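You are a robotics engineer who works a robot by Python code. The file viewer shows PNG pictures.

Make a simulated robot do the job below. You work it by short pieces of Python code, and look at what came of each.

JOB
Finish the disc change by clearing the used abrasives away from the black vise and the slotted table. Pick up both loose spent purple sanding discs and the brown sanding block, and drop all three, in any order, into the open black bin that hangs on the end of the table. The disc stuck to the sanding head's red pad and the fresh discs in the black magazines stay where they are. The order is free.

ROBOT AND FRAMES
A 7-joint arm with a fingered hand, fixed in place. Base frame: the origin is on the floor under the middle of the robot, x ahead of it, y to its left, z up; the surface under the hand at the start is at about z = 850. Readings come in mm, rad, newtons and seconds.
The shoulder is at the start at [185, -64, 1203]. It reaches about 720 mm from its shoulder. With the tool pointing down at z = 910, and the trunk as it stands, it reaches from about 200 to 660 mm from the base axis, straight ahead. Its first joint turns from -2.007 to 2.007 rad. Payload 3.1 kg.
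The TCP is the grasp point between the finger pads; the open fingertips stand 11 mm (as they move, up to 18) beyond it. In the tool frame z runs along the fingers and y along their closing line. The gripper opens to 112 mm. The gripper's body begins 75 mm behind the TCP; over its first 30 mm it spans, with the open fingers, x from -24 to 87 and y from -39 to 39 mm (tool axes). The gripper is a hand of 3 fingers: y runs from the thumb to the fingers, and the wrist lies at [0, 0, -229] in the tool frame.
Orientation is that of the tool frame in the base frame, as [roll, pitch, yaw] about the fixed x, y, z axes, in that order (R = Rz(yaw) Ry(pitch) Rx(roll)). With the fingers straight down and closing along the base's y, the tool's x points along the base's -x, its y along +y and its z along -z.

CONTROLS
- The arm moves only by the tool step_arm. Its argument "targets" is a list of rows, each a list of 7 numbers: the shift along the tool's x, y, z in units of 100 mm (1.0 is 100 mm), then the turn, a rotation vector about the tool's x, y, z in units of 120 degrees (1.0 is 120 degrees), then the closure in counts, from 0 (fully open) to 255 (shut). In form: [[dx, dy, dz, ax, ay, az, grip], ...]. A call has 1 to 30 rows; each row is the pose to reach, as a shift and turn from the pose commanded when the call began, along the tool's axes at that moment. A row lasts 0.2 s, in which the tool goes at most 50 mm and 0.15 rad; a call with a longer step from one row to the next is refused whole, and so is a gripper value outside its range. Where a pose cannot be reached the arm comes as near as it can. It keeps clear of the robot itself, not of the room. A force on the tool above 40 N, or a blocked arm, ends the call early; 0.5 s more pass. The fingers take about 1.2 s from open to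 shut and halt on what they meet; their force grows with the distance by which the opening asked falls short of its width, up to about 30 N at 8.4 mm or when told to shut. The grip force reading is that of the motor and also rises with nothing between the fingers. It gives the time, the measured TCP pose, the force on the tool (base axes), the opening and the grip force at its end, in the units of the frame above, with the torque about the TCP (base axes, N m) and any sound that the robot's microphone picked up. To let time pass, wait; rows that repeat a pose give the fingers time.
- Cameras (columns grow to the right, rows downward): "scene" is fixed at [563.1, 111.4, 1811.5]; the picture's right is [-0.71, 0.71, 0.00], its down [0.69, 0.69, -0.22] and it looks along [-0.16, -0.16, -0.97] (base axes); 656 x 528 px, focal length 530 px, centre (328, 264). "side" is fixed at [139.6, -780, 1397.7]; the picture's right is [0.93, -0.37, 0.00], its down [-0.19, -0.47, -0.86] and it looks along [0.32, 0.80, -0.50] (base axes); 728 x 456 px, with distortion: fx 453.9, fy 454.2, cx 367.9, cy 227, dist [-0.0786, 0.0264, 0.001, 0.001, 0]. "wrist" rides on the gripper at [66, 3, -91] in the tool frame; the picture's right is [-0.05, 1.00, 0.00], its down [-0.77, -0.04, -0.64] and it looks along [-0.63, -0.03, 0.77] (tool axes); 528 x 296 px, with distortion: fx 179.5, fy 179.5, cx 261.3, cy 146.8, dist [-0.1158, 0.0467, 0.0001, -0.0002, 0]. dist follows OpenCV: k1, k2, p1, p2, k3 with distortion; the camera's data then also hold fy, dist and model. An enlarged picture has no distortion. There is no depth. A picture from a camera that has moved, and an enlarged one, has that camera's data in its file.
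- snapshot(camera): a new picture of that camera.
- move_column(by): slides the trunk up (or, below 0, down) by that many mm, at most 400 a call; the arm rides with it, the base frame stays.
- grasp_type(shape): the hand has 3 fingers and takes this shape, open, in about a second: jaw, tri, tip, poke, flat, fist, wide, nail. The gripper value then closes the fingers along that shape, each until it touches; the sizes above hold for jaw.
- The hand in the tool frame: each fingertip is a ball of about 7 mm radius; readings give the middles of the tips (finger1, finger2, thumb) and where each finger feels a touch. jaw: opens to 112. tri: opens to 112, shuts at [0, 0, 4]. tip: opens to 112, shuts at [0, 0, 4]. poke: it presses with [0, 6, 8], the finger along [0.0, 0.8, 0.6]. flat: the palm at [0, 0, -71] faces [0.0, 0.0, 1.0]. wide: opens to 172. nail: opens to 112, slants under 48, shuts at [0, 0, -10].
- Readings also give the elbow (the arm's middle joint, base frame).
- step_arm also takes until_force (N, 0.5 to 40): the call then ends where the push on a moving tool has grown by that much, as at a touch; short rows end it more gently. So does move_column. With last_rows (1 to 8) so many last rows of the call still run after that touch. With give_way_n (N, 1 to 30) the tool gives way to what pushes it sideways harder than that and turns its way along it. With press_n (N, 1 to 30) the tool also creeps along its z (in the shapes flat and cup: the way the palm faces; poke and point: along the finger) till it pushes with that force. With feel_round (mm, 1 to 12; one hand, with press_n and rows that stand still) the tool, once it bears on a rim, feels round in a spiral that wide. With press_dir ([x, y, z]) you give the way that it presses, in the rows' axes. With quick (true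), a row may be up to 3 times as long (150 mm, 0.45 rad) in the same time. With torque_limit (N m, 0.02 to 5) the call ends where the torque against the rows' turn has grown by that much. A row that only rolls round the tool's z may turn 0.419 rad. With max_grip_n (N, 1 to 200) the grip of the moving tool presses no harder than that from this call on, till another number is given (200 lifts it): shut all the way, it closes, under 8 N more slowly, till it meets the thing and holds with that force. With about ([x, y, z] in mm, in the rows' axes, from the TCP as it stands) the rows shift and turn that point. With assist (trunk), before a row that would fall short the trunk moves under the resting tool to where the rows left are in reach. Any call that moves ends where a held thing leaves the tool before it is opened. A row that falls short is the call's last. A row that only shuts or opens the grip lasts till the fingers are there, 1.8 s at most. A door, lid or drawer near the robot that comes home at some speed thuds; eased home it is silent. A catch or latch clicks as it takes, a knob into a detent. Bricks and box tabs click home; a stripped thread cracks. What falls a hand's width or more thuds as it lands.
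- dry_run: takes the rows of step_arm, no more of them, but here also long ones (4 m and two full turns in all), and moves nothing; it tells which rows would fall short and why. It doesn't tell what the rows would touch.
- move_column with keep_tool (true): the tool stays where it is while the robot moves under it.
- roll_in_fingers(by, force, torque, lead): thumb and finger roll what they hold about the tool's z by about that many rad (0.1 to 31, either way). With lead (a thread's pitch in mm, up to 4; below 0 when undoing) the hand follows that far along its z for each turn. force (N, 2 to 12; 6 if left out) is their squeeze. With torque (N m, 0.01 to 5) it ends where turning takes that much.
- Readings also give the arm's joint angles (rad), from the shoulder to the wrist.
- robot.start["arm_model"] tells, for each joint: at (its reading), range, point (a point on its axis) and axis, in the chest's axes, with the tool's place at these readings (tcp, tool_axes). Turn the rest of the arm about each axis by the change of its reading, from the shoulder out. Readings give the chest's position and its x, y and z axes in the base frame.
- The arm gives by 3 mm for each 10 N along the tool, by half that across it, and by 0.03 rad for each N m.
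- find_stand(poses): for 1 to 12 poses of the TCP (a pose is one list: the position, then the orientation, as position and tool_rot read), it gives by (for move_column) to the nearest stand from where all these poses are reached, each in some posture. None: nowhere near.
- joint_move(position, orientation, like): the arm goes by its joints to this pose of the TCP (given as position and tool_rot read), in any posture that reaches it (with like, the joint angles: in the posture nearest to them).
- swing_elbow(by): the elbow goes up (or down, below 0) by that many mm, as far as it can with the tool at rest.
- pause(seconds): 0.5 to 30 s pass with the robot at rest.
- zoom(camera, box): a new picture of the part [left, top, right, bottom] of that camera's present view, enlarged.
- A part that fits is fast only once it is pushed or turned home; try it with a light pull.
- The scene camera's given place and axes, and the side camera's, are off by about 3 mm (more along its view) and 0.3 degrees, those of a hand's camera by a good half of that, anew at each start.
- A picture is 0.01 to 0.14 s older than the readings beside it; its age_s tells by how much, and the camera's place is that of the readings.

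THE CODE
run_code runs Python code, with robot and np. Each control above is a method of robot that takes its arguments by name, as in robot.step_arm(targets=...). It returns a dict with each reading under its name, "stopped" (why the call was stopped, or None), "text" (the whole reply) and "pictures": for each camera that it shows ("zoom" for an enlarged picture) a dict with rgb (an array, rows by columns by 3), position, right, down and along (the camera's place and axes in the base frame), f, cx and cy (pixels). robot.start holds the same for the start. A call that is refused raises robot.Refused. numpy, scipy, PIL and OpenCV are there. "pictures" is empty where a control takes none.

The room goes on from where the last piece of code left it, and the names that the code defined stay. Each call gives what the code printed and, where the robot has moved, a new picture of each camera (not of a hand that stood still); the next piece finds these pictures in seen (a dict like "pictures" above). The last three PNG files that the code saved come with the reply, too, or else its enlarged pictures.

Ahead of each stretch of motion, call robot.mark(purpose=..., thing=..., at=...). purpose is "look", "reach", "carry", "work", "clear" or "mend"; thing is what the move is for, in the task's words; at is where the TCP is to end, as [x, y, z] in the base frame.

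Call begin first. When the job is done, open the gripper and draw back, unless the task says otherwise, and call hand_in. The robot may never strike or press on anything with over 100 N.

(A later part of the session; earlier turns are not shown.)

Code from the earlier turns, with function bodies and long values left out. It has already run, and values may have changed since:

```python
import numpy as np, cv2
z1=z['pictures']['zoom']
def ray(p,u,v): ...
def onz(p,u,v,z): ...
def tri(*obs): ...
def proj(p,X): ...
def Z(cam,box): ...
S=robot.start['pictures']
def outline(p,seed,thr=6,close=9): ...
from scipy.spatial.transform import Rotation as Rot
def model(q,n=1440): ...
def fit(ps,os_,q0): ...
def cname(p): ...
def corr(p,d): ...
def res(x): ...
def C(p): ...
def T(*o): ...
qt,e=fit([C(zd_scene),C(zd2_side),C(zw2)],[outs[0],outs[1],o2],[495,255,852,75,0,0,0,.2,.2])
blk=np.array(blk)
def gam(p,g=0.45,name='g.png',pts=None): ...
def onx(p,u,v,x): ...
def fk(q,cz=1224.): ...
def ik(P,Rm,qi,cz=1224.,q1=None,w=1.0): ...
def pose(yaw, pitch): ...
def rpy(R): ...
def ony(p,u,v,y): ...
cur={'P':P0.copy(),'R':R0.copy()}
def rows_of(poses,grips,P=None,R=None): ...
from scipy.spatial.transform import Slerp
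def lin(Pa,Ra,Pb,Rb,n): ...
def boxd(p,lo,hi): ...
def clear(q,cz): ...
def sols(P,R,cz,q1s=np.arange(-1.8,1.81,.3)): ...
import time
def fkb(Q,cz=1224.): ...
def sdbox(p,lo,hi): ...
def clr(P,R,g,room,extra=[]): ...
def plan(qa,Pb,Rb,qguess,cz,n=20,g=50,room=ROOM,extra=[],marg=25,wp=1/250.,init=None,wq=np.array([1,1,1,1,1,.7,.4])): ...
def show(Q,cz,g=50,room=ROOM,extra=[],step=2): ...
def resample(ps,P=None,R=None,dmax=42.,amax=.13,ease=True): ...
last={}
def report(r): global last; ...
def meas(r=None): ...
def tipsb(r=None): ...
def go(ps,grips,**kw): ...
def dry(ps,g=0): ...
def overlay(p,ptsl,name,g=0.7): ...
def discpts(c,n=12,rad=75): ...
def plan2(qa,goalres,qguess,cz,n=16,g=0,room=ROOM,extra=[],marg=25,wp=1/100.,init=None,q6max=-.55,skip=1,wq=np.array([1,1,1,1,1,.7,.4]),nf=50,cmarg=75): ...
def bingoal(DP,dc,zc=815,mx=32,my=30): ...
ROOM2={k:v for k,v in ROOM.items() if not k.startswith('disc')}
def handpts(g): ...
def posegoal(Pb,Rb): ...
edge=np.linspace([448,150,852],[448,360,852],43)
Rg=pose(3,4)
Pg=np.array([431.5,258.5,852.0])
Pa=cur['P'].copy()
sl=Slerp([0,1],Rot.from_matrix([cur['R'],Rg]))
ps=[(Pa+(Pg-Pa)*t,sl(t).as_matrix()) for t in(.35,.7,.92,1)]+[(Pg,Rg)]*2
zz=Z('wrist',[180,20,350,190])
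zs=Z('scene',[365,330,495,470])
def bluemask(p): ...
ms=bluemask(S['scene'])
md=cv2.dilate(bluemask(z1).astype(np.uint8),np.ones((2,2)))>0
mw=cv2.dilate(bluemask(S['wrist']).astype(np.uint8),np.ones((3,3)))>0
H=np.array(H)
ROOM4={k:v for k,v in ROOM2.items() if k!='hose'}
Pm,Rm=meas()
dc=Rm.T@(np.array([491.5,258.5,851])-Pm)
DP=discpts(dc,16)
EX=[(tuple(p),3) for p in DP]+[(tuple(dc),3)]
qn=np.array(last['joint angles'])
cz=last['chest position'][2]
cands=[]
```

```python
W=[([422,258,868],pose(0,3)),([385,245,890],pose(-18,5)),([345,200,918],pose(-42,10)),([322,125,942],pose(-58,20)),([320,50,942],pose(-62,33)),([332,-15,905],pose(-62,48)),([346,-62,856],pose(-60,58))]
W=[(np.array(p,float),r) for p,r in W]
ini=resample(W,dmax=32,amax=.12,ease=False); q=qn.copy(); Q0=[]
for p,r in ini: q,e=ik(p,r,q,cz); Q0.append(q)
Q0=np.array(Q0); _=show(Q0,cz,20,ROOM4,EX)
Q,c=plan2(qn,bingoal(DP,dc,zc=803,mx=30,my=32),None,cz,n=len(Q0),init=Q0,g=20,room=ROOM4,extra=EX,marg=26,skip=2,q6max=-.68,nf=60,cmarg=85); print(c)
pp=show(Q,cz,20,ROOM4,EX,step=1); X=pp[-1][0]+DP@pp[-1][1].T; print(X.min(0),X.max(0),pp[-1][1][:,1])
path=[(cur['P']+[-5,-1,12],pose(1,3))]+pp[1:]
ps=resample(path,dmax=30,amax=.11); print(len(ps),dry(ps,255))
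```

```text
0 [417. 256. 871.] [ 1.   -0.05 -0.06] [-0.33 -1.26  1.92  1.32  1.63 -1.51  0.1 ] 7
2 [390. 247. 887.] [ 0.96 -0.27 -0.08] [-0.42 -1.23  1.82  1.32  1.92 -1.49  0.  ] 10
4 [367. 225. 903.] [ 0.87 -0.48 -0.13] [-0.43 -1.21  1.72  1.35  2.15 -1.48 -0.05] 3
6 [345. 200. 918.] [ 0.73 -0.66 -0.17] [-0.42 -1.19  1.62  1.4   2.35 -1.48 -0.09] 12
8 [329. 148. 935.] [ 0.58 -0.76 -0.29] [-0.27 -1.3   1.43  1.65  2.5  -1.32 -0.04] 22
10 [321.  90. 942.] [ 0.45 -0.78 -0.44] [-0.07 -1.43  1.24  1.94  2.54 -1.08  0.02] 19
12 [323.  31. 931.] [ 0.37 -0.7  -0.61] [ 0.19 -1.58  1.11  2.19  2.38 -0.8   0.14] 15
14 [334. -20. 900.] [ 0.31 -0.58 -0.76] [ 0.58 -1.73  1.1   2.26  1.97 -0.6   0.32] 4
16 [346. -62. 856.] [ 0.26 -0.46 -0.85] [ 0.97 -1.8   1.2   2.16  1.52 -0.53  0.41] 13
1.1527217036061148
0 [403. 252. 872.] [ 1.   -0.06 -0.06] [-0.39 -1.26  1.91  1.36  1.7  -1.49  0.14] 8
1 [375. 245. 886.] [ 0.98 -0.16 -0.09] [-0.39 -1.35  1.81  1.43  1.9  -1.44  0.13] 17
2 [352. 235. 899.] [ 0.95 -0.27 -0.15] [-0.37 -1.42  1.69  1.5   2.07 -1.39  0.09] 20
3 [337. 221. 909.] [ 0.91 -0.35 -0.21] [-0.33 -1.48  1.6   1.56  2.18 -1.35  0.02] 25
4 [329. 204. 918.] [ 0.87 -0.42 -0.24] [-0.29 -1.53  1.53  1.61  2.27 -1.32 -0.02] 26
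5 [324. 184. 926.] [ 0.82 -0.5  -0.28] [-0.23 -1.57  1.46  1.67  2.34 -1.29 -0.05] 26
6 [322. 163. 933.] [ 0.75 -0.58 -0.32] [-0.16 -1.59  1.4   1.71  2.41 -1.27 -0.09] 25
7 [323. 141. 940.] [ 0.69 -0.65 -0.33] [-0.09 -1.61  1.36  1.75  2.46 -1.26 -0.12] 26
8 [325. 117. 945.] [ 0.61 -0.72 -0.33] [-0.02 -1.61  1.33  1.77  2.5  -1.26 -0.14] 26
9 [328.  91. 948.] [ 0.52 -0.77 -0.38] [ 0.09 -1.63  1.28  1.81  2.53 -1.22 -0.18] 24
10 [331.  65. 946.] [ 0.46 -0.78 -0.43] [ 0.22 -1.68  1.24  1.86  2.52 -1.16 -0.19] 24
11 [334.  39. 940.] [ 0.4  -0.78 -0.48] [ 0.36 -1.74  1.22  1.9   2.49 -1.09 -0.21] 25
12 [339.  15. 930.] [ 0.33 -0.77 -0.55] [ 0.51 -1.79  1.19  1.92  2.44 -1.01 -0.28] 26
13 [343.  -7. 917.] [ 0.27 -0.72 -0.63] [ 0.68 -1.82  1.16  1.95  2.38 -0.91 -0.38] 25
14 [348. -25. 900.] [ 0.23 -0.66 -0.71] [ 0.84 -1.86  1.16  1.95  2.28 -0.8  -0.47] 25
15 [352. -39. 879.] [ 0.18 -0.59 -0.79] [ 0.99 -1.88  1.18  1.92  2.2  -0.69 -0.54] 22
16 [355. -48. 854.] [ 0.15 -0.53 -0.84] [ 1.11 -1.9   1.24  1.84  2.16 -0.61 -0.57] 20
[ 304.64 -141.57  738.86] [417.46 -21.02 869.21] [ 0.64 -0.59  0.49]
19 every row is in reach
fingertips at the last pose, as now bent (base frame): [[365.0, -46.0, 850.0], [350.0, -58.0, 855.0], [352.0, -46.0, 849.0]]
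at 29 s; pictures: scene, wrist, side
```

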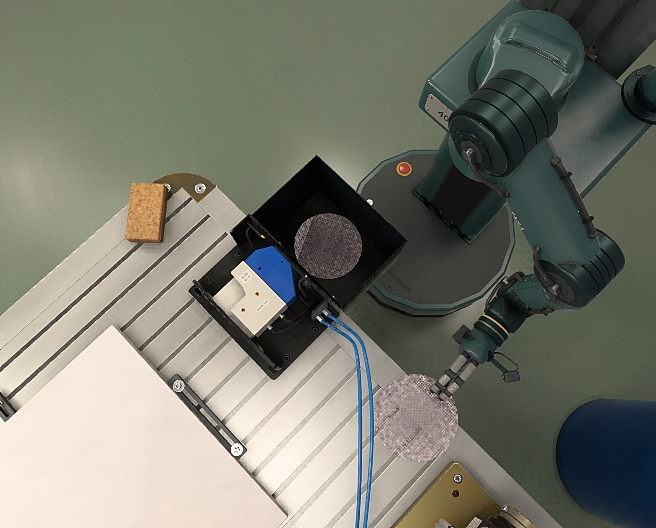

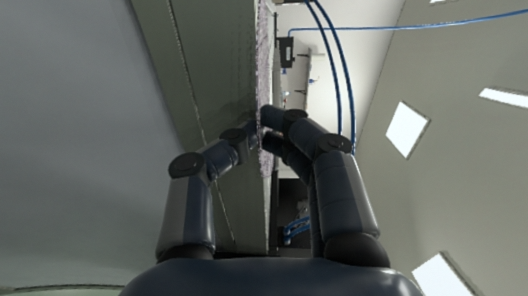

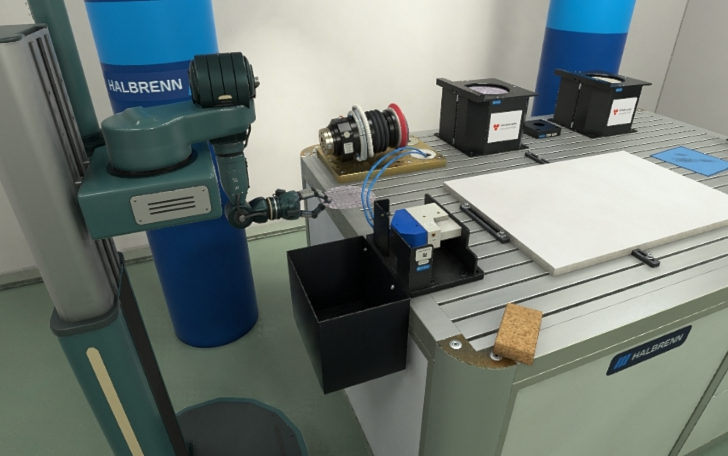

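```python
ps=resample(path[:11],dmax=30,amax=.11); print(len(ps))
robot.mark(purpose='carry',thing='spent sanding disc from the slotted table',at=pp[-1][0].tolist())
r=go(ps,255)
Pm,Rm=meas()
zs=Z('side',[270,150,470,300]); overlay(zs,[(Pm+discpts(dc,72)@Rm.T,(255,0,0)),(tipsb(),(255,255,0))],'s.png')
```

```text
13
{'stopped': None, 'clock': 32.3, 'position': [330.9, 66.0, 945.3], 'tool_rot': [2.018, 0.152, 0.594], 'contact_force': [0.6, 0.2, 0.9], 'finger_gap': 0.0, 'gripper_force': 29.7, 'fingertips': [[9.9, 2.3, 3.8], [-10.4, 1.9, 3.8], [0.1, -5.6, 1.5]], 'joint angles': [-0.01, -1.452, 1.293, 1.962, 2.471, -1.038, -0.089], 'chest position': [2.3, 2.4, 1241.4]}
['ft_torque: [0.01, -0.03, -0.03]', 'touch: [[10.8, 0.2, 1.9], [-10.9, 0.3, 3.1], [0.1, -0.9, 2.2]]', "joints allow a turn about the tool's z of: [3.316, -3.316]"]
err [ 0.16  0.81 -0.54] [ 0.06  0.19 -0.28] tips [[341.5, 67.8, 944.2], [324.8, 56.7, 946.9], [329.7, 66.5, 939.7]]
at 32 s; pictures: scene, wrist, side, s.png
```

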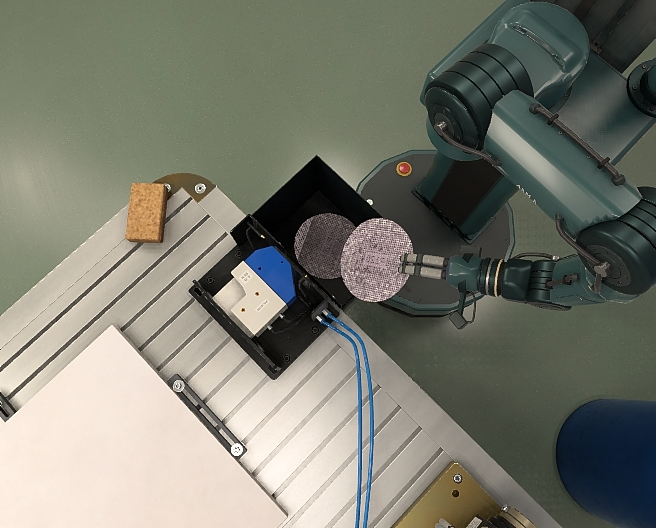

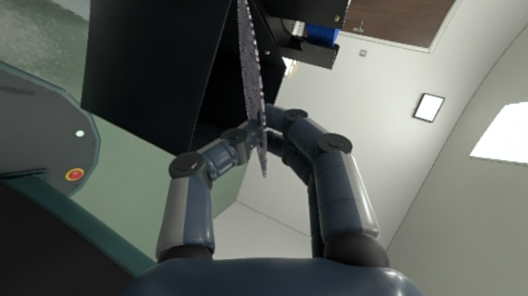

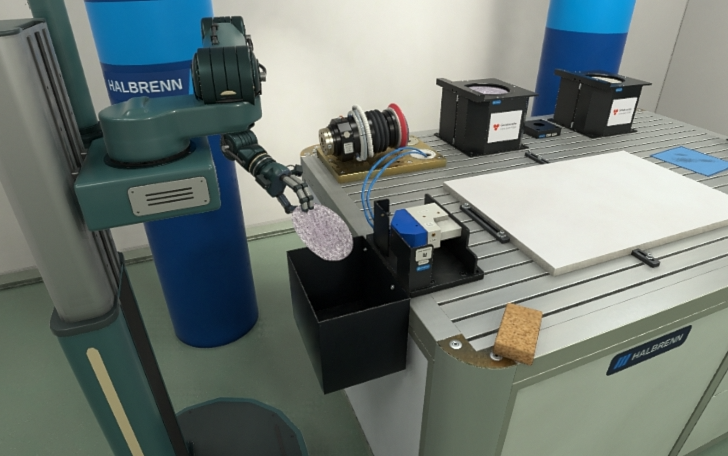

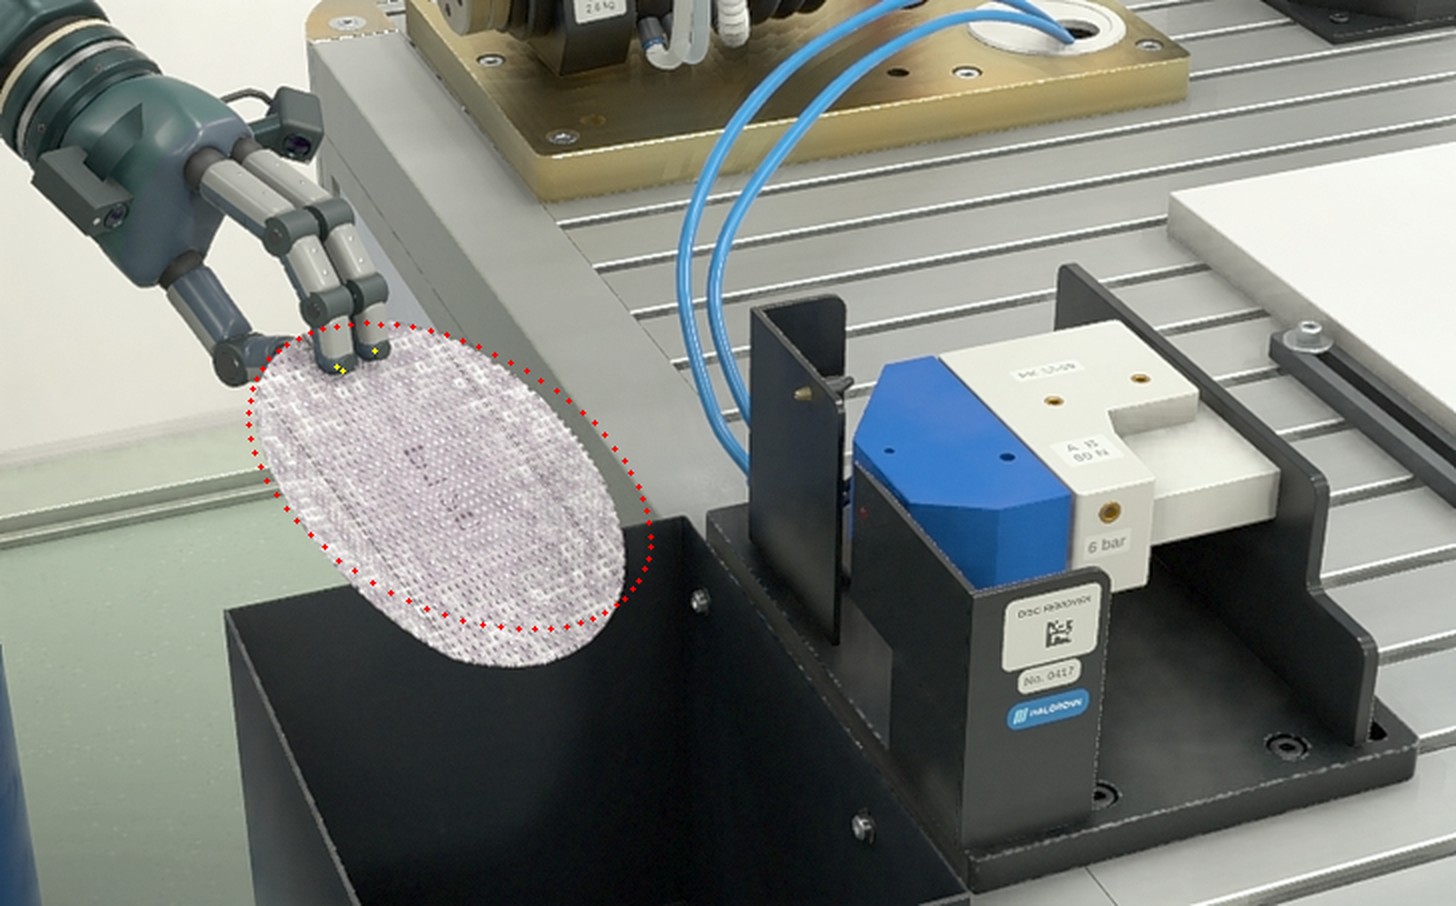

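```python
Rd=Rot.from_euler('x',8,degrees=True).as_matrix(); DP2=DP@Rd.T; dc2=Rd@dc; print(dc2)
EX=[(tuple(p),3) for p in DP2]+[(tuple(dc2),3)]
qn=np.array(last['joint angles']); cz=last['chest position'][2]
Q,c=plan2(qn,bingoal(DP2,dc2,zc=803,mx=32,my=32),np.array([.5,-1.2,1.25,2.2,1.7,-.65,-.2]),cz,n=8,g=25,room=ROOM4,extra=EX,marg=23,skip=0,q6max=-.62,nf=60,cmarg=85); print(c)
pp=show(Q,cz,25,ROOM4,EX,step=1); X=pp[-1][0]+DP2@pp[-1][1].T; print(X.min(0),X.max(0),pp[-1][1][:,1])
ps=resample(pp,dmax=28,amax=.11); print(len(ps),dry(ps,255))
overlay(Z('side',[270,150,470,300]),[(Pm+discpts(dc,72)@Rd.T@Rm.T,(255,0,0))],'s.png')
```

```text
[-3.31 -9.31 59.09]
0.2920437765367939
0 [335.  42. 941.] [ 0.41 -0.8  -0.45] [ 0.09 -1.48  1.3   1.97  2.45 -1.01 -0.08] 22
1 [339.  21. 934.] [ 0.37 -0.79 -0.48] [ 0.19 -1.52  1.29  2.    2.4  -0.95 -0.08] 22
2 [343.   4. 925.] [ 0.34 -0.77 -0.54] [ 0.3  -1.56  1.27  2.03  2.33 -0.89 -0.12] 23
3 [347. -11. 915.] [ 0.31 -0.74 -0.6 ] [ 0.41 -1.6   1.26  2.04  2.25 -0.82 -0.16] 25
4 [350. -24. 903.] [ 0.28 -0.7  -0.66] [ 0.53 -1.63  1.25  2.05  2.17 -0.75 -0.2 ] 23
5 [352. -34. 889.] [ 0.25 -0.65 -0.72] [ 0.64 -1.66  1.26  2.04  2.07 -0.69 -0.24] 21
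6 [355. -41. 873.] [ 0.23 -0.6  -0.76] [ 0.74 -1.69  1.28  2.01  1.99 -0.63 -0.25] 21
7 [357. -45. 855.] [ 0.21 -0.56 -0.8 ] [ 0.83 -1.71  1.32  1.96  1.92 -0.58 -0.23] 20
[ 306.71 -134.11  736.08] [415.41 -15.54 871.25] [ 0.66 -0.53  0.54]
8 every row is in reach
fingertips at the last pose, as now bent (base frame): [[367.0, -42.0, 851.0], [353.0, -55.0, 856.0], [354.0, -43.0, 851.0]]
at 32 s; pictures: scene, wrist, side, s.png
```

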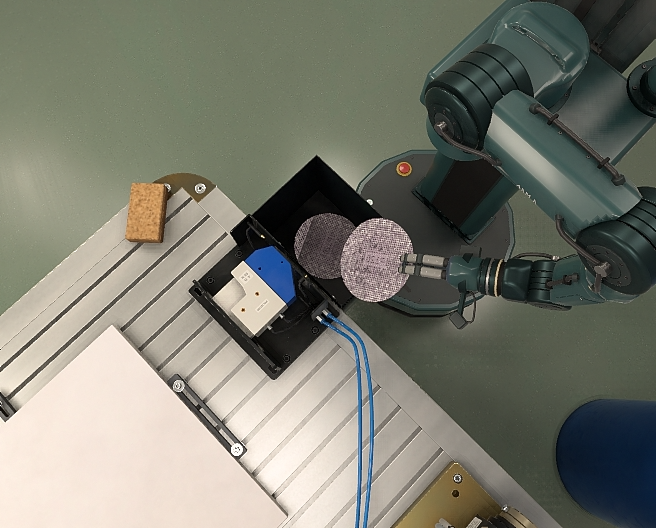

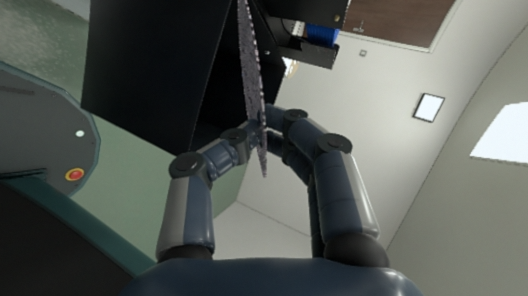

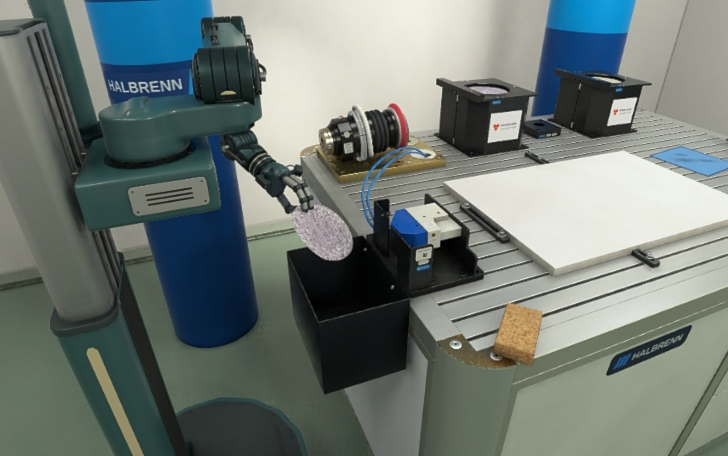

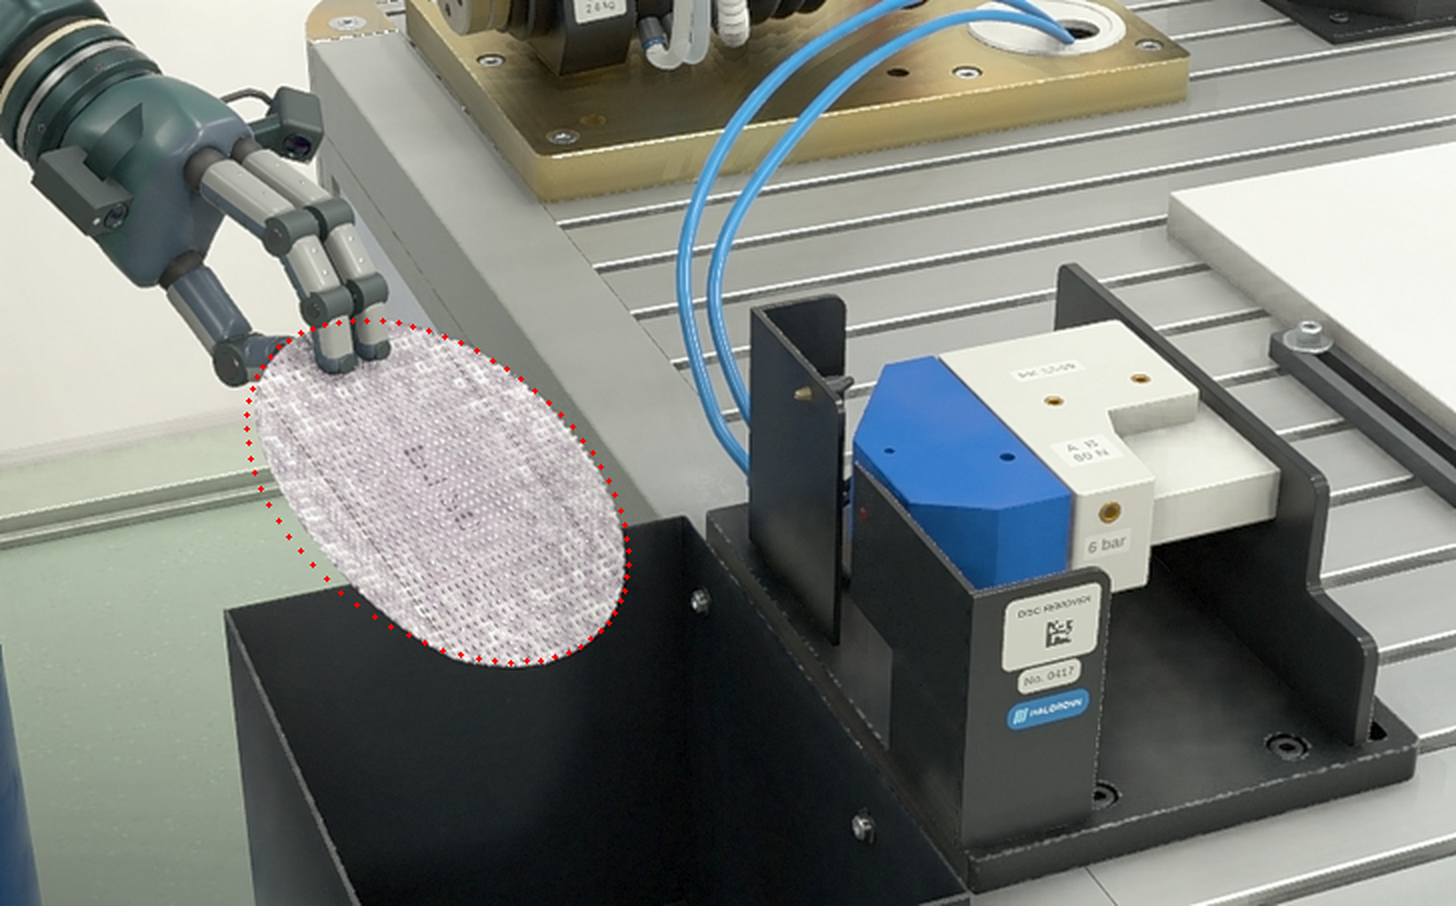

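```python
robot.mark(purpose='carry',thing='spent sanding disc from the slotted table',at=pp[-1][0].tolist())
r=go(ps,255)
Pm,Rm=meas()
if not r['stopped'] and np.linalg.norm(Pm-pp[-1][0])<6:
    robot.mark(purpose='clear',thing='spent sanding disc from the slotted table',at=pp[-1][0].tolist())
    r=go([ps[-1]]*2,175)
```

```text
{'stopped': None, 'clock': 34.4, 'position': [357.2, -43.0, 854.7], 'tool_rot': [2.552, 0.257, 0.724], 'contact_force': [-0.6, 0.3, -0.6], 'finger_gap': 0.0, 'gripper_force': 29.8, 'fingertips': [[9.9, 5.1, 3.7], [-10.4, 1.9, 3.8], [0.1, -5.0, 1.5]], 'joint angles': [0.625, -1.506, 1.314, 2.084, 1.724, -0.55, 0.002], 'chest position': [1.0, 2.3, 1240.2]}
['ft_torque: [0.0, 0.05, 0.0]', 'touch: [[11.1, 0.4, 2.6], [-9.4, 0.3, 2.8], [-0.4, -0.9, 2.0]]', "joints allow a turn about the tool's z of: [3.84, -3.491]"]
err [ 0.18  1.81 -0.66] [-0.07  0.14 -0.05] tips [[368.5, -41.4, 852.0], [351.7, -52.8, 855.3], [354.3, -41.1, 850.8]]
{'stopped': None, 'clock': 35.9, 'position': [357.3, -43.0, 854.8], 'tool_rot': [2.552, 0.255, 0.724], 'contact_force': [0.3, 0.5, 0.0], 'finger_gap': 36.0, 'gripper_force': 0.0, 'fingertips': [[9.9, 23.8, 3.5], [-9.2, 23.7, 4.1], [0.2, -25.0, 2.8]], 'joint angles': [0.623, -1.506, 1.312, 2.084, 1.724, -0.55, 0.0], 'chest position': [1.0, 2.1, 1240.2]}
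['mean force: [0.03, 0.06, -0.16]', 'ft_torque: [-0.01, 0.0, -0.01]', "joints allow a turn about the tool's z of: [3.84, -3.491]"]
err [ 0.28  1.81 -0.56] [ 0.01  0.05 -0.05] tips [[380.8, -51.2, 862.3], [367.0, -63.7, 866.6], [341.6, -31.2, 839.0]]
at 36 s; pictures: scene, wrist, side
```

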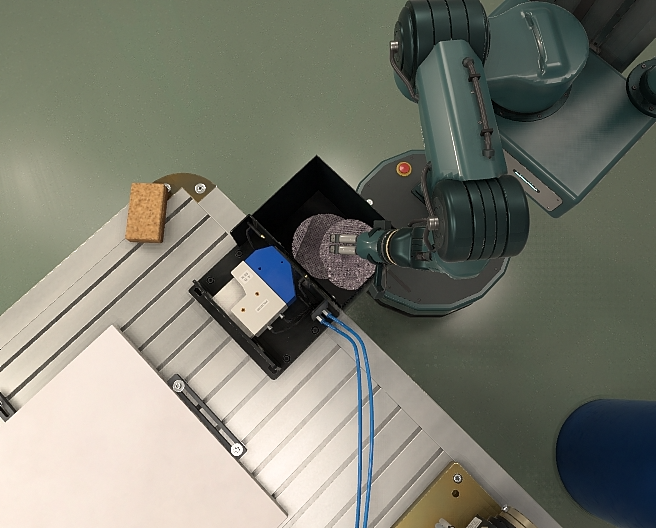

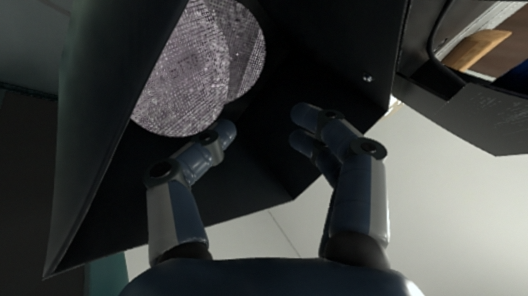

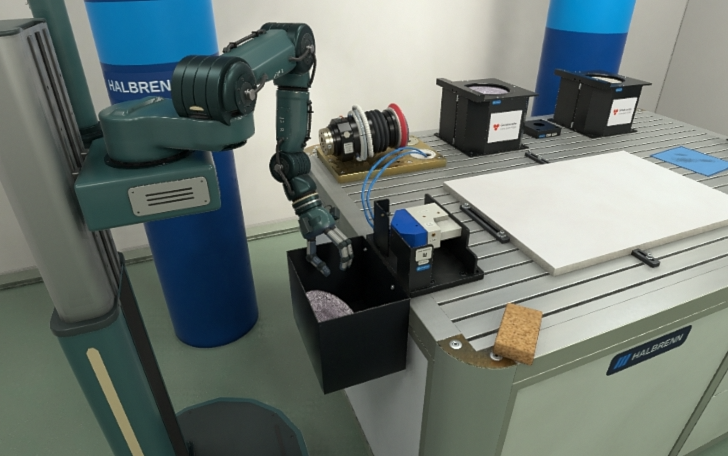

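```python
qn=np.array(last['joint angles']); cz=last['chest position'][2]
ROOM4['block']=([515,-412,850],[640,-288,882])
def handpts(g):
    h=g/2+7; k=31+g*.2
    return [((10,h,4),8),((-10,h,4),8),((0,-h,3),8),((10,k,-38),11),((-10,k,-38),11),((0,-k-3,-40),12),((0,0,-90),42),((66,3,-91),25),((-45,0,-105),22),((0,0,-150),50),((0,0,-229),60)]
Rb=pose(-46.6,82.5); Pb=np.array([578,-350,870.5]); Ph=np.array([574,-346,1005.])
qh,e=ik(Ph,Rb,np.array([.55,0,1.2,.8,0,1.3,.2]),1230,.55,w=.01); print(qh,e)
print(robot.find_stand(poses=[Ph.tolist()+rpy(Rb)])['text'],robot.find_stand(poses=[Pb.tolist()+rpy(Rb)])['text'])
for Pu,Ru in [([358,-60,925],cur['R']),([358,-90,935],pose(-55,58)),([360,-130,940],pose(-50,55)),([360,-170,940],pose(-46,50))]:
    q=qn.copy()
    for p,r in lin(cur['P'],cur['R'],Pu,Ru,5): q,e=ik(p,r,q,cz)
    print(Pu,q,e)
    _=show(np.linspace(q,qh,17),1235,85,ROOM4)
```

```text
[ 0.55  0.04  1.16  0.83 -0.03  1.02  0.24] 4.487317177993521e-07
by: 0.0 by: -100.0
[358, -60, 925] [ 0.64 -1.47  1.01  2.34  1.76 -0.57 -0.1 ] 0.0006631825922251979
0 [358. -60. 920.] [ 0.21 -0.56 -0.8 ] [ 0.64 -1.47  1.01  2.34  1.76 -0.57 -0.1 ] 41
2 [414.  -2. 887.] [ 0.21 -0.3  -0.93] [ 0.63 -1.28  1.03  2.15  1.53 -0.37 -0.05] -9
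4 [480.  35. 882.] [ 0.23 -0.07 -0.97] [ 0.62 -1.1   1.05  1.96  1.31 -0.17 -0.01] -49
6 [544.  40. 895.] [ 0.27  0.11 -0.96] [ 0.61 -0.91  1.07  1.77  1.08  0.03  0.03] -50
8 [597.  12. 916.] [ 0.29  0.21 -0.93] [ 0.6  -0.72  1.08  1.58  0.86  0.23  0.07] -22
10 [632. -47. 938.] [ 0.29  0.23 -0.93] [ 0.58 -0.53  1.1   1.4   0.64  0.43  0.11] -37
12 [ 643. -132.  959.] [ 0.27  0.18 -0.95] [ 0.57 -0.34  1.12  1.21  0.41  0.63  0.15] -21
14 [ 625. -235.  981.] [ 0.21  0.06 -0.98] [ 0.56 -0.15  1.14  1.02  0.19  0.83  0.2 ] 11
16 [ 574. -346. 1010.] [ 0.09 -0.09 -0.99] [ 0.55  0.04  1.16  0.83 -0.03  1.02  0.24] 111
[358, -90, 935] [ 1.08 -1.77  0.91  2.36  1.44 -0.56  0.25] 0.0014854510836321741
0 [358. -90. 930.] [ 0.3  -0.43 -0.85] [ 1.08 -1.77  0.91  2.36  1.44 -0.56  0.25] 54
2 [417. -44. 908.] [ 0.29 -0.22 -0.93] [ 1.02 -1.54  0.94  2.17  1.25 -0.36  0.25] -6
4 [480. -19. 905.] [ 0.3  -0.04 -0.95] [ 0.95 -1.32  0.97  1.98  1.07 -0.17  0.25] -59
6 [539. -20. 915.] [ 0.31  0.09 -0.95] [ 0.88 -1.09  1.01  1.79  0.88  0.03  0.24] -59
8 [588. -48. 931.] [ 0.32  0.16 -0.93] [ 0.82 -0.86  1.04  1.6   0.7   0.23  0.24] -49
10 [619. -99. 948.] [ 0.3   0.17 -0.94] [ 0.75 -0.64  1.07  1.4   0.52  0.43  0.24] -32
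12 [ 630. -171.  966.] [ 0.27  0.13 -0.96] [ 0.68 -0.41  1.1   1.21  0.33  0.63  0.24] -15
14 [ 616. -257.  985.] [ 0.2   0.03 -0.98] [ 0.62 -0.18  1.13  1.02  0.15  0.83  0.24] 31
16 [ 574. -346. 1010.] [ 0.09 -0.09 -0.99] [ 0.55  0.04  1.16  0.83 -0.03  1.02  0.24] 111
[360, -130, 940] [ 1.25 -1.8   0.92  2.4   1.18 -0.66  0.29] 0.0019523895729191372
0 [ 360. -130.  935.] [ 0.37 -0.44 -0.82] [ 1.25 -1.8   0.92  2.4   1.18 -0.66  0.29] 50
2 [416. -93. 911.] [ 0.34 -0.26 -0.9 ] [ 1.17 -1.57  0.95  2.2   1.03 -0.45  0.28] -7
4 [476. -73. 906.] [ 0.34 -0.1  -0.94] [ 1.08 -1.34  0.98  2.01  0.88 -0.24  0.27] -55
6 [532. -74. 912.] [ 0.34  0.02 -0.94] [ 0.99 -1.11  1.01  1.81  0.73 -0.03  0.27] -58
8 [578. -98. 926.] [ 0.33  0.09 -0.94] [ 0.9  -0.88  1.04  1.61  0.57  0.18  0.26] -57
10 [ 609. -141.  943.] [ 0.31  0.11 -0.95] [ 0.81 -0.65  1.07  1.42  0.42  0.39  0.26] -40
12 [ 620. -201.  962.] [ 0.26  0.08 -0.96] [ 0.73 -0.42  1.1   1.22  0.27  0.6   0.25] -21
14 [ 609. -272.  984.] [ 0.19  0.   -0.98] [ 0.64 -0.19  1.13  1.03  0.12  0.81  0.24] 45
16 [ 574. -346. 1010.] [ 0.09 -0.09 -0.99] [ 0.55  0.04  1.16  0.83 -0.03  1.02  0.24] 111
[360, -170, 940] [ 1.38 -1.79  0.98  2.43  0.96 -0.83  0.34] 0.0022341104415940227
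0 [ 360. -170.  935.] [ 0.45 -0.46 -0.77] [ 1.38 -1.79  0.98  2.43  0.96 -0.83  0.34] 50
2 [ 413. -143.  907.] [ 0.4  -0.32 -0.86] [ 1.28 -1.56  1.01  2.23  0.83 -0.59  0.33] -4
4 [ 470. -127.  897.] [ 0.38 -0.17 -0.91] [ 1.18 -1.33  1.03  2.03  0.71 -0.36  0.32] -35
6 [ 524. -127.  901.] [ 0.37 -0.06 -0.93] [ 1.07 -1.1   1.05  1.83  0.58 -0.13  0.3 ] -42
8 [ 568. -145.  913.] [ 0.35  0.01 -0.94] [ 0.97 -0.87  1.07  1.63  0.46  0.1   0.29] -57
10 [ 598. -180.  931.] [ 0.32  0.04 -0.95] [ 0.86 -0.64  1.09  1.43  0.34  0.33  0.28] -49
12 [ 611. -229.  953.] [ 0.27  0.03 -0.96] [ 0.76 -0.42  1.12  1.23  0.21  0.56  0.26] 1
14 [ 603. -286.  979.] [ 0.19 -0.02 -0.98] [ 0.65 -0.19  1.14  1.03  0.09  0.79  0.25] 59
16 [ 574. -346. 1010.] [ 0.09 -0.09 -0.99] [ 0.55  0.04  1.16  0.83 -0.03  1.02  0.24] 111
at 36 s; pictures: scene, wrist, side
```

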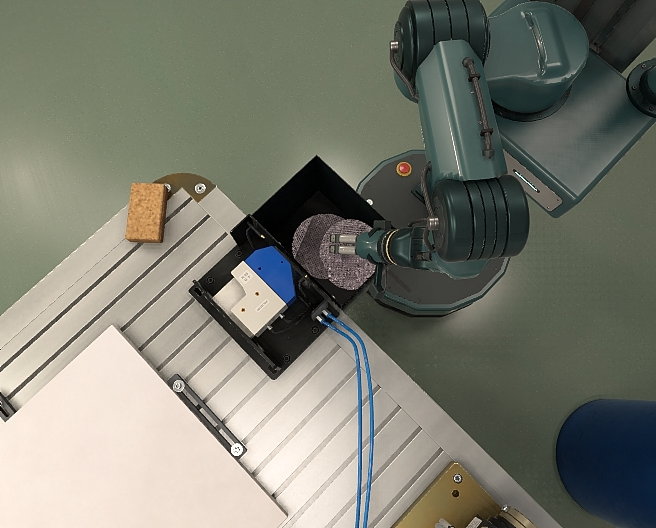

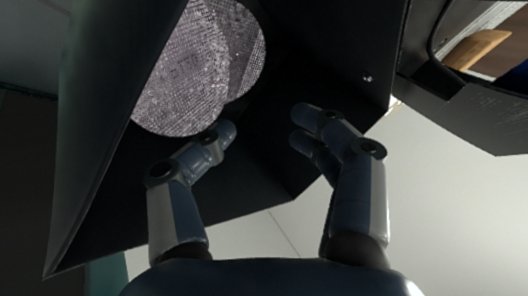

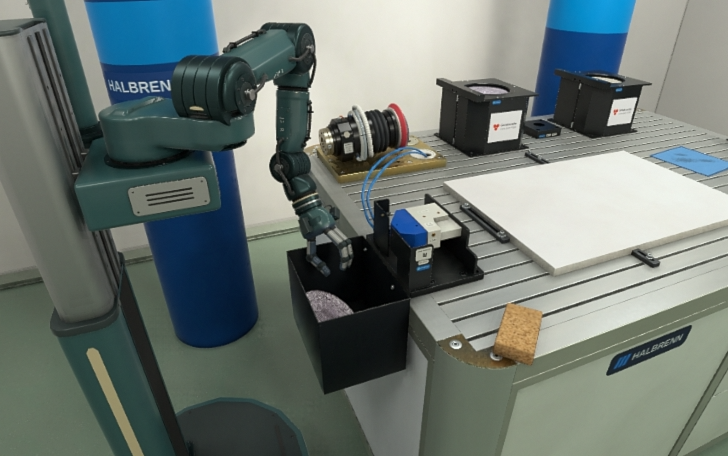

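```python
for Pu,Ru in [([390,-290,960],pose(-46,50)),([410,-290,975],pose(-42,48)),([430,-300,985],pose(-42,48)),([440,-300,980],pose(-42,52))]:
    W=[(np.array([356,-70,895.]),Slerp([0,1],Rot.from_matrix([cur['R'],Ru]))(.15).as_matrix()),(np.array([360,-130,935.]),Slerp([0,1],Rot.from_matrix([cur['R'],Ru]))(.45).as_matrix()),(np.array([378,-215,955.]),Slerp([0,1],Rot.from_matrix([cur['R'],Ru]))(.8).as_matrix()),(np.array(Pu,float),Ru)]
    ps=resample(W,dmax=38,amax=.12); q=qn.copy(); Qs=[]
    for p,r in ps: q,e=ik(p,r,q,cz); Qs.append(q)
    print(Pu,dry(ps,60).split('\n')[0]); _=show(np.array(Qs),cz,70,ROOM4)
    print('joint'); _=show(np.linspace(q,qh,13),1235,85,ROOM4)
```

```text
[390, -290, 960] every row is in reach
0 [357. -57. 874.] [ 0.23 -0.55 -0.8 ] [ 0.69 -1.55  1.24  2.16  1.68 -0.56  0.03] 30
2 [ 359. -111.  923.] [ 0.3  -0.52 -0.8 ] [ 0.99 -1.67  1.03  2.35  1.42 -0.64  0.12] 49
4 [ 370. -179.  947.] [ 0.37 -0.5  -0.79] [ 1.29 -1.64  0.92  2.41  1.08 -0.74  0.12] 43
6 [ 384. -252.  957.] [ 0.42 -0.47 -0.77] [ 1.51 -1.49  0.89  2.34  0.76 -0.75  0.05] 56
8 [ 390. -290.  960.] [ 0.45 -0.46 -0.77] [ 1.59 -1.4   0.89  2.26  0.61 -0.71  0.01] 63
joint
0 [ 390. -290.  955.] [ 0.45 -0.46 -0.77] [ 1.59 -1.4   0.89  2.26  0.61 -0.71  0.01] 59
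2 [ 459. -283.  940.] [ 0.45 -0.32 -0.83] [ 1.42 -1.16  0.94  2.02  0.5  -0.42  0.05] 40
4 [ 517. -282.  939.] [ 0.44 -0.2  -0.88] [ 1.24 -0.92  0.98  1.79  0.39 -0.13  0.09] 43
6 [ 559. -289.  947.] [ 0.39 -0.11 -0.91] [ 1.07 -0.68  1.03  1.55  0.29  0.16  0.12] 47
8 [ 583. -304.  962.] [ 0.32 -0.07 -0.95] [ 0.9  -0.44  1.07  1.31  0.18  0.45  0.16] 58
10 [ 588. -324.  983.] [ 0.22 -0.07 -0.97] [ 0.72 -0.2   1.12  1.07  0.07  0.74  0.2 ] 80
12 [ 574. -346. 1010.] [ 0.09 -0.09 -0.99] [ 0.55  0.04  1.16  0.83 -0.03  1.02  0.24] 111
[410, -290, 975] every row is in reach
0 [357. -56. 872.] [ 0.23 -0.55 -0.8 ] [ 0.69 -1.55  1.25  2.15  1.68 -0.56  0.03] 30
2 [ 358. -104.  918.] [ 0.31 -0.52 -0.79] [ 0.96 -1.69  1.06  2.34  1.43 -0.64  0.13] 50
4 [ 367. -165.  943.] [ 0.39 -0.5  -0.78] [ 1.25 -1.69  0.95  2.42  1.1  -0.76  0.16] 44
6 [ 384. -228.  958.] [ 0.45 -0.47 -0.76] [ 1.47 -1.56  0.9   2.39  0.78 -0.8   0.09] 51
8 [ 405. -279.  972.] [ 0.49 -0.45 -0.75] [ 1.56 -1.41  0.86  2.28  0.59 -0.72 -0.02] 65
9 [ 410. -290.  975.] [ 0.5  -0.45 -0.74] [ 1.57 -1.38  0.85  2.25  0.56 -0.7  -0.03] 67
joint
0 [ 410. -290.  970.] [ 0.5  -0.45 -0.74] [ 1.57 -1.38  0.85  2.25  0.56 -0.7  -0.03] 62
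2 [ 474. -286.  955.] [ 0.49 -0.32 -0.81] [ 1.4  -1.14  0.9   2.02  0.46 -0.41  0.01] 52
4 [ 527. -286.  952.] [ 0.46 -0.2  -0.86] [ 1.23 -0.9   0.95  1.78  0.36 -0.12  0.06] 49
6 [ 565. -294.  957.] [ 0.41 -0.12 -0.9 ] [ 1.06 -0.67  1.01  1.54  0.26  0.16  0.1 ] 52
8 [ 586. -308.  969.] [ 0.33 -0.08 -0.94] [ 0.89 -0.43  1.06  1.3   0.16  0.45  0.15] 62
10 [ 589. -327.  986.] [ 0.22 -0.08 -0.97] [ 0.72 -0.19  1.11  1.07  0.06  0.74  0.19] 83
12 [ 574. -346. 1010.] [ 0.09 -0.09 -0.99] [ 0.55  0.04  1.16  0.83 -0.03  1.02  0.24] 111
[430, -300, 985] every row is in reach
0 [357. -56. 874.] [ 0.23 -0.55 -0.8 ] [ 0.69 -1.56  1.24  2.16  1.67 -0.57  0.03] 30
2 [ 359. -109.  921.] [ 0.31 -0.52 -0.79] [ 0.99 -1.69  1.04  2.35  1.41 -0.65  0.14] 51
4 [ 369. -175.  946.] [ 0.4  -0.49 -0.78] [ 1.29 -1.67  0.94  2.42  1.05 -0.77  0.16] 42
6 [ 393. -240.  964.] [ 0.46 -0.46 -0.76] [ 1.48 -1.51  0.87  2.36  0.75 -0.77  0.04] 58
8 [ 424. -290.  981.] [ 0.49 -0.45 -0.75] [ 1.53 -1.34  0.83  2.22  0.62 -0.65 -0.09] 67
9 [ 430. -300.  985.] [ 0.5  -0.45 -0.74] [ 1.54 -1.31  0.82  2.19  0.59 -0.62 -0.11] 71
joint
0 [ 430. -300.  980.] [ 0.5  -0.45 -0.74] [ 1.54 -1.31  0.82  2.19  0.59 -0.62 -0.11] 66
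2 [ 491. -294.  967.] [ 0.5  -0.31 -0.81] [ 1.37 -1.08  0.88  1.96  0.49 -0.35 -0.05] 56
4 [ 540. -293.  964.] [ 0.47 -0.2  -0.86] [ 1.21 -0.86  0.94  1.74  0.38 -0.07  0.01] 53
6 [ 573. -299.  968.] [ 0.42 -0.12 -0.9 ] [ 1.04 -0.63  0.99  1.51  0.28  0.2   0.06] 59
8 [ 590. -311.  977.] [ 0.33 -0.08 -0.94] [ 0.88 -0.41  1.05  1.28  0.17  0.48  0.12] 70
10 [ 590. -328.  991.] [ 0.22 -0.07 -0.97] [ 0.71 -0.18  1.11  1.06  0.07  0.75  0.18] 87
12 [ 574. -346. 1010.] [ 0.09 -0.09 -0.99] [ 0.55  0.04  1.16  0.83 -0.03  1.02  0.24] 111
[440, -300, 980] every row is in reach
0 [357. -57. 874.] [ 0.23 -0.55 -0.81] [ 0.7  -1.56  1.24  2.16  1.67 -0.56  0.03] 30
2 [ 359. -110.  922.] [ 0.3  -0.51 -0.81] [ 1.   -1.68  1.02  2.35  1.39 -0.64  0.12] 51
4 [ 370. -177.  946.] [ 0.37 -0.47 -0.8 ] [ 1.31 -1.64  0.91  2.41  1.03 -0.72  0.11] 42
6 [ 397. -241.  963.] [ 0.42 -0.43 -0.79] [ 1.47 -1.46  0.84  2.32  0.76 -0.67 -0.03] 59
8 [ 433. -290.  977.] [ 0.45 -0.42 -0.79] [ 1.49 -1.28  0.82  2.16  0.67 -0.53 -0.17] 64
9 [ 440. -300.  980.] [ 0.46 -0.41 -0.79] [ 1.49 -1.25  0.82  2.12  0.65 -0.5  -0.19] 69
joint
0 [ 440. -300.  975.] [ 0.46 -0.41 -0.79] [ 1.49 -1.25  0.82  2.12  0.65 -0.5  -0.19] 64
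2 [ 500. -293.  967.] [ 0.47 -0.28 -0.84] [ 1.34 -1.03  0.88  1.91  0.54 -0.24 -0.12] 55
4 [ 546. -291.  967.] [ 0.46 -0.17 -0.87] [ 1.18 -0.82  0.93  1.69  0.42  0.01 -0.05] 57
6 [ 576. -296.  972.] [ 0.41 -0.09 -0.91] [ 1.02 -0.6   0.99  1.48  0.31  0.26  0.02] 65
8 [ 591. -309.  980.] [ 0.33 -0.06 -0.94] [ 0.86 -0.39  1.05  1.26  0.19  0.52  0.09] 74
10 [ 590. -326.  993.] [ 0.22 -0.06 -0.97] [ 0.71 -0.17  1.1   1.04  0.08  0.77  0.17] 90
12 [ 574. -346. 1010.] [ 0.09 -0.09 -0.99] [ 0.55  0.04  1.16  0.83 -0.03  1.02  0.24] 111
at 36 s; pictures: scene, wrist, side
```

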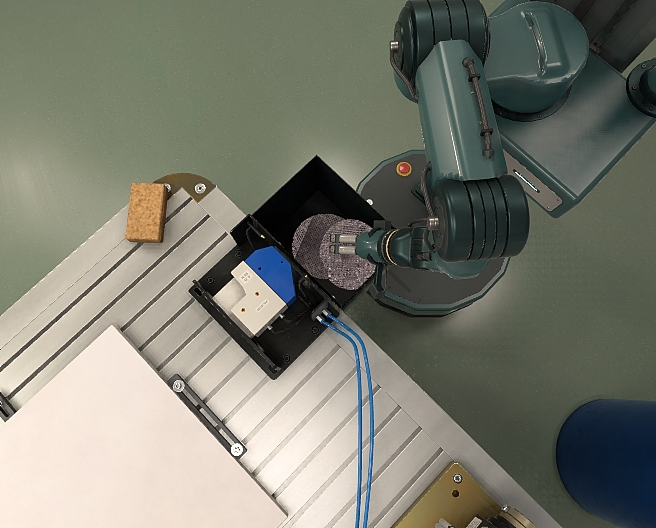

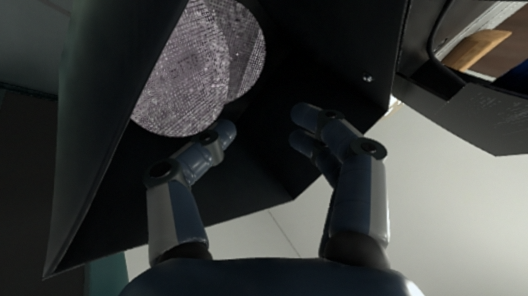

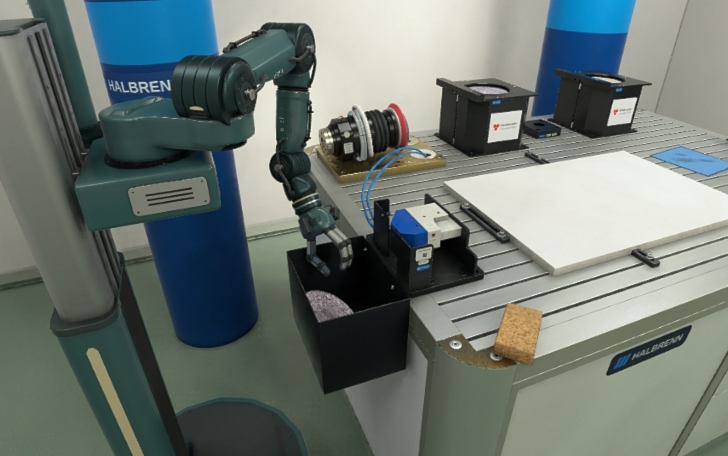

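```python
Pu,Ru=np.array([410,-290,970.]),pose(-42,48); sl=Slerp([0,1],Rot.from_matrix([cur['R'],Ru]))
W=[(np.array([356,-70,895.]),sl(.15).as_matrix()),(np.array([360,-130,935.]),sl(.45).as_matrix()),(np.array([378,-215,955.]),sl(.8).as_matrix()),(Pu,Ru)]
ps=resample(W,dmax=38,amax=.12)
robot.mark(purpose='reach',thing='brown sanding block',at=Pb.tolist())
r=go(ps,np.clip(np.linspace(215,20,len(ps)),55,175).round())
qn=np.array(last['joint angles']); cz=last['chest position'][2]
Qp=np.linspace(qn,qh,25); P,R,_=fkb(Qp,min(cz,1224)); c=clr(P,R,88,ROOM4).min(); print('clearance',c,P[:,2].min())
if not r['stopped'] and 'out of reach' not in r['text'] and c>30:
    try:
        r=robot.joint_move(position=Ph.tolist(),orientation=rpy(Rb),like=qh.tolist()); report(r); cur['P'],cur['R']=Ph,Rb
    except robot.Refused as e: print('refused',e)
```

```text
{'stopped': None, 'clock': 39.0, 'position': [410.2, -290.8, 969.3], 'tool_rot': [2.412, 0.002, 0.839], 'contact_force': [0.7, -0.1, -0.8], 'finger_gap': 87.5, 'gripper_force': 0.1, 'fingertips': [[10.4, 50.1, 4.6], [-10.0, 49.5, 5.0], [0.3, -51.7, 3.0]], 'joint angles': [1.573, -1.37, 0.867, 2.246, 0.546, -0.705, -0.023], 'chest position': [0.7, -0.0, 1239.2]}
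['ft_torque: [0.0, 0.02, 0.0]', "joints allow a turn about the tool's z of: [3.142, -2.967]"]
err [ 0.2 -0.8 -0.7] [0.05 0.22 0.07] tips [[447.3, -310.0, 999.2], [433.5, -325.1, 998.6], [383.2, -266.2, 932.6]]
clearance 36.88553819357243 937.2618820008521
{'stopped': None, 'clock': 42.4, 'position': [574.5, -346.3, 1004.1], 'tool_rot': [3.013, 0.0, 0.761], 'contact_force': [-0.1, -0.8, 0.6], 'finger_gap': 87.5, 'gripper_force': 0.1, 'fingertips': [[10.4, 50.1, 4.6], [-10.0, 49.5, 5.0], [0.3, -51.7, 3.0]], 'joint angles': [0.588, -0.007, 1.169, 0.857, -0.035, 0.99, 0.248], 'chest position': [2.2, -1.9, 1240.7]}
['ft_torque: [-0.01, -0.02, -0.02]']
at 42 s; pictures: scene, wrist, side
```

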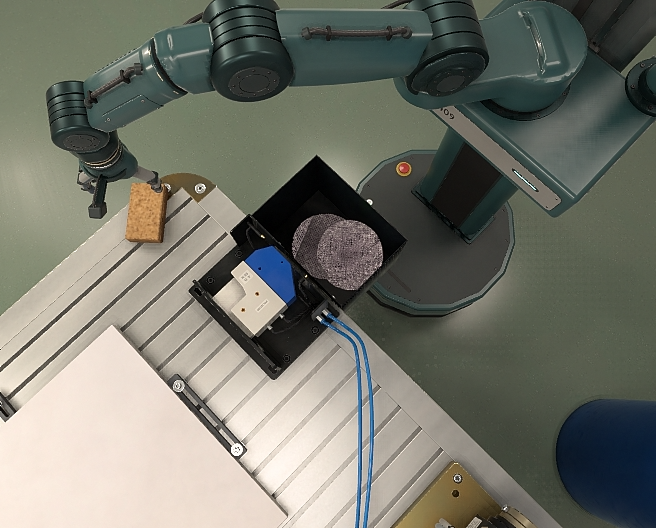

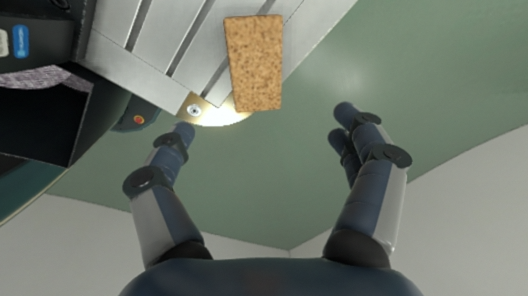

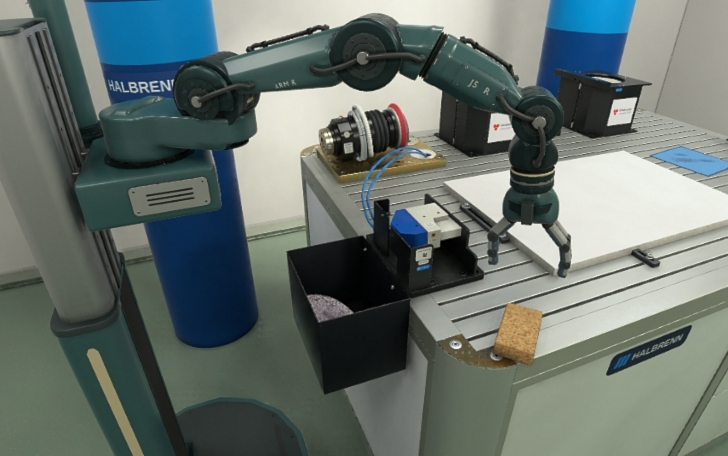

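```python
zz=Z('wrist',[160,0,380,135])
ol=np.vstack([np.linspace(blk[i],blk[(i+1)%4],12) for i in range(4)])
overlay(zz,[(ol,(255,0,0)),([[496.7,-348.4,852.3],[473.1,-322.7,853.9]],(0,255,0))],'w.png',1)
im=zz['rgb'].astype(int); m=((im[...,0]-im[...,2]>45)&(im[...,0]-im[...,1]>18)).astype(np.uint8); m=cv2.morphologyEx(m,cv2.MORPH_OPEN,np.ones((5,5)))
cs=max(cv2.findContours(m,cv2.RETR_EXTERNAL,cv2.CHAIN_APPROX_NONE)[0],key=len)[:,0]
X=np.array([onz(zz,u,v,879) for u,v in cs]); print(cv2.minAreaRect(X[:,:2].astype(np.float32)))
```

```text
((582.0089721679688, -348.89984130859375), (109.90313720703125, 61.6251335144043), 43.09149169921875)
at 42 s; pictures: w.png
```

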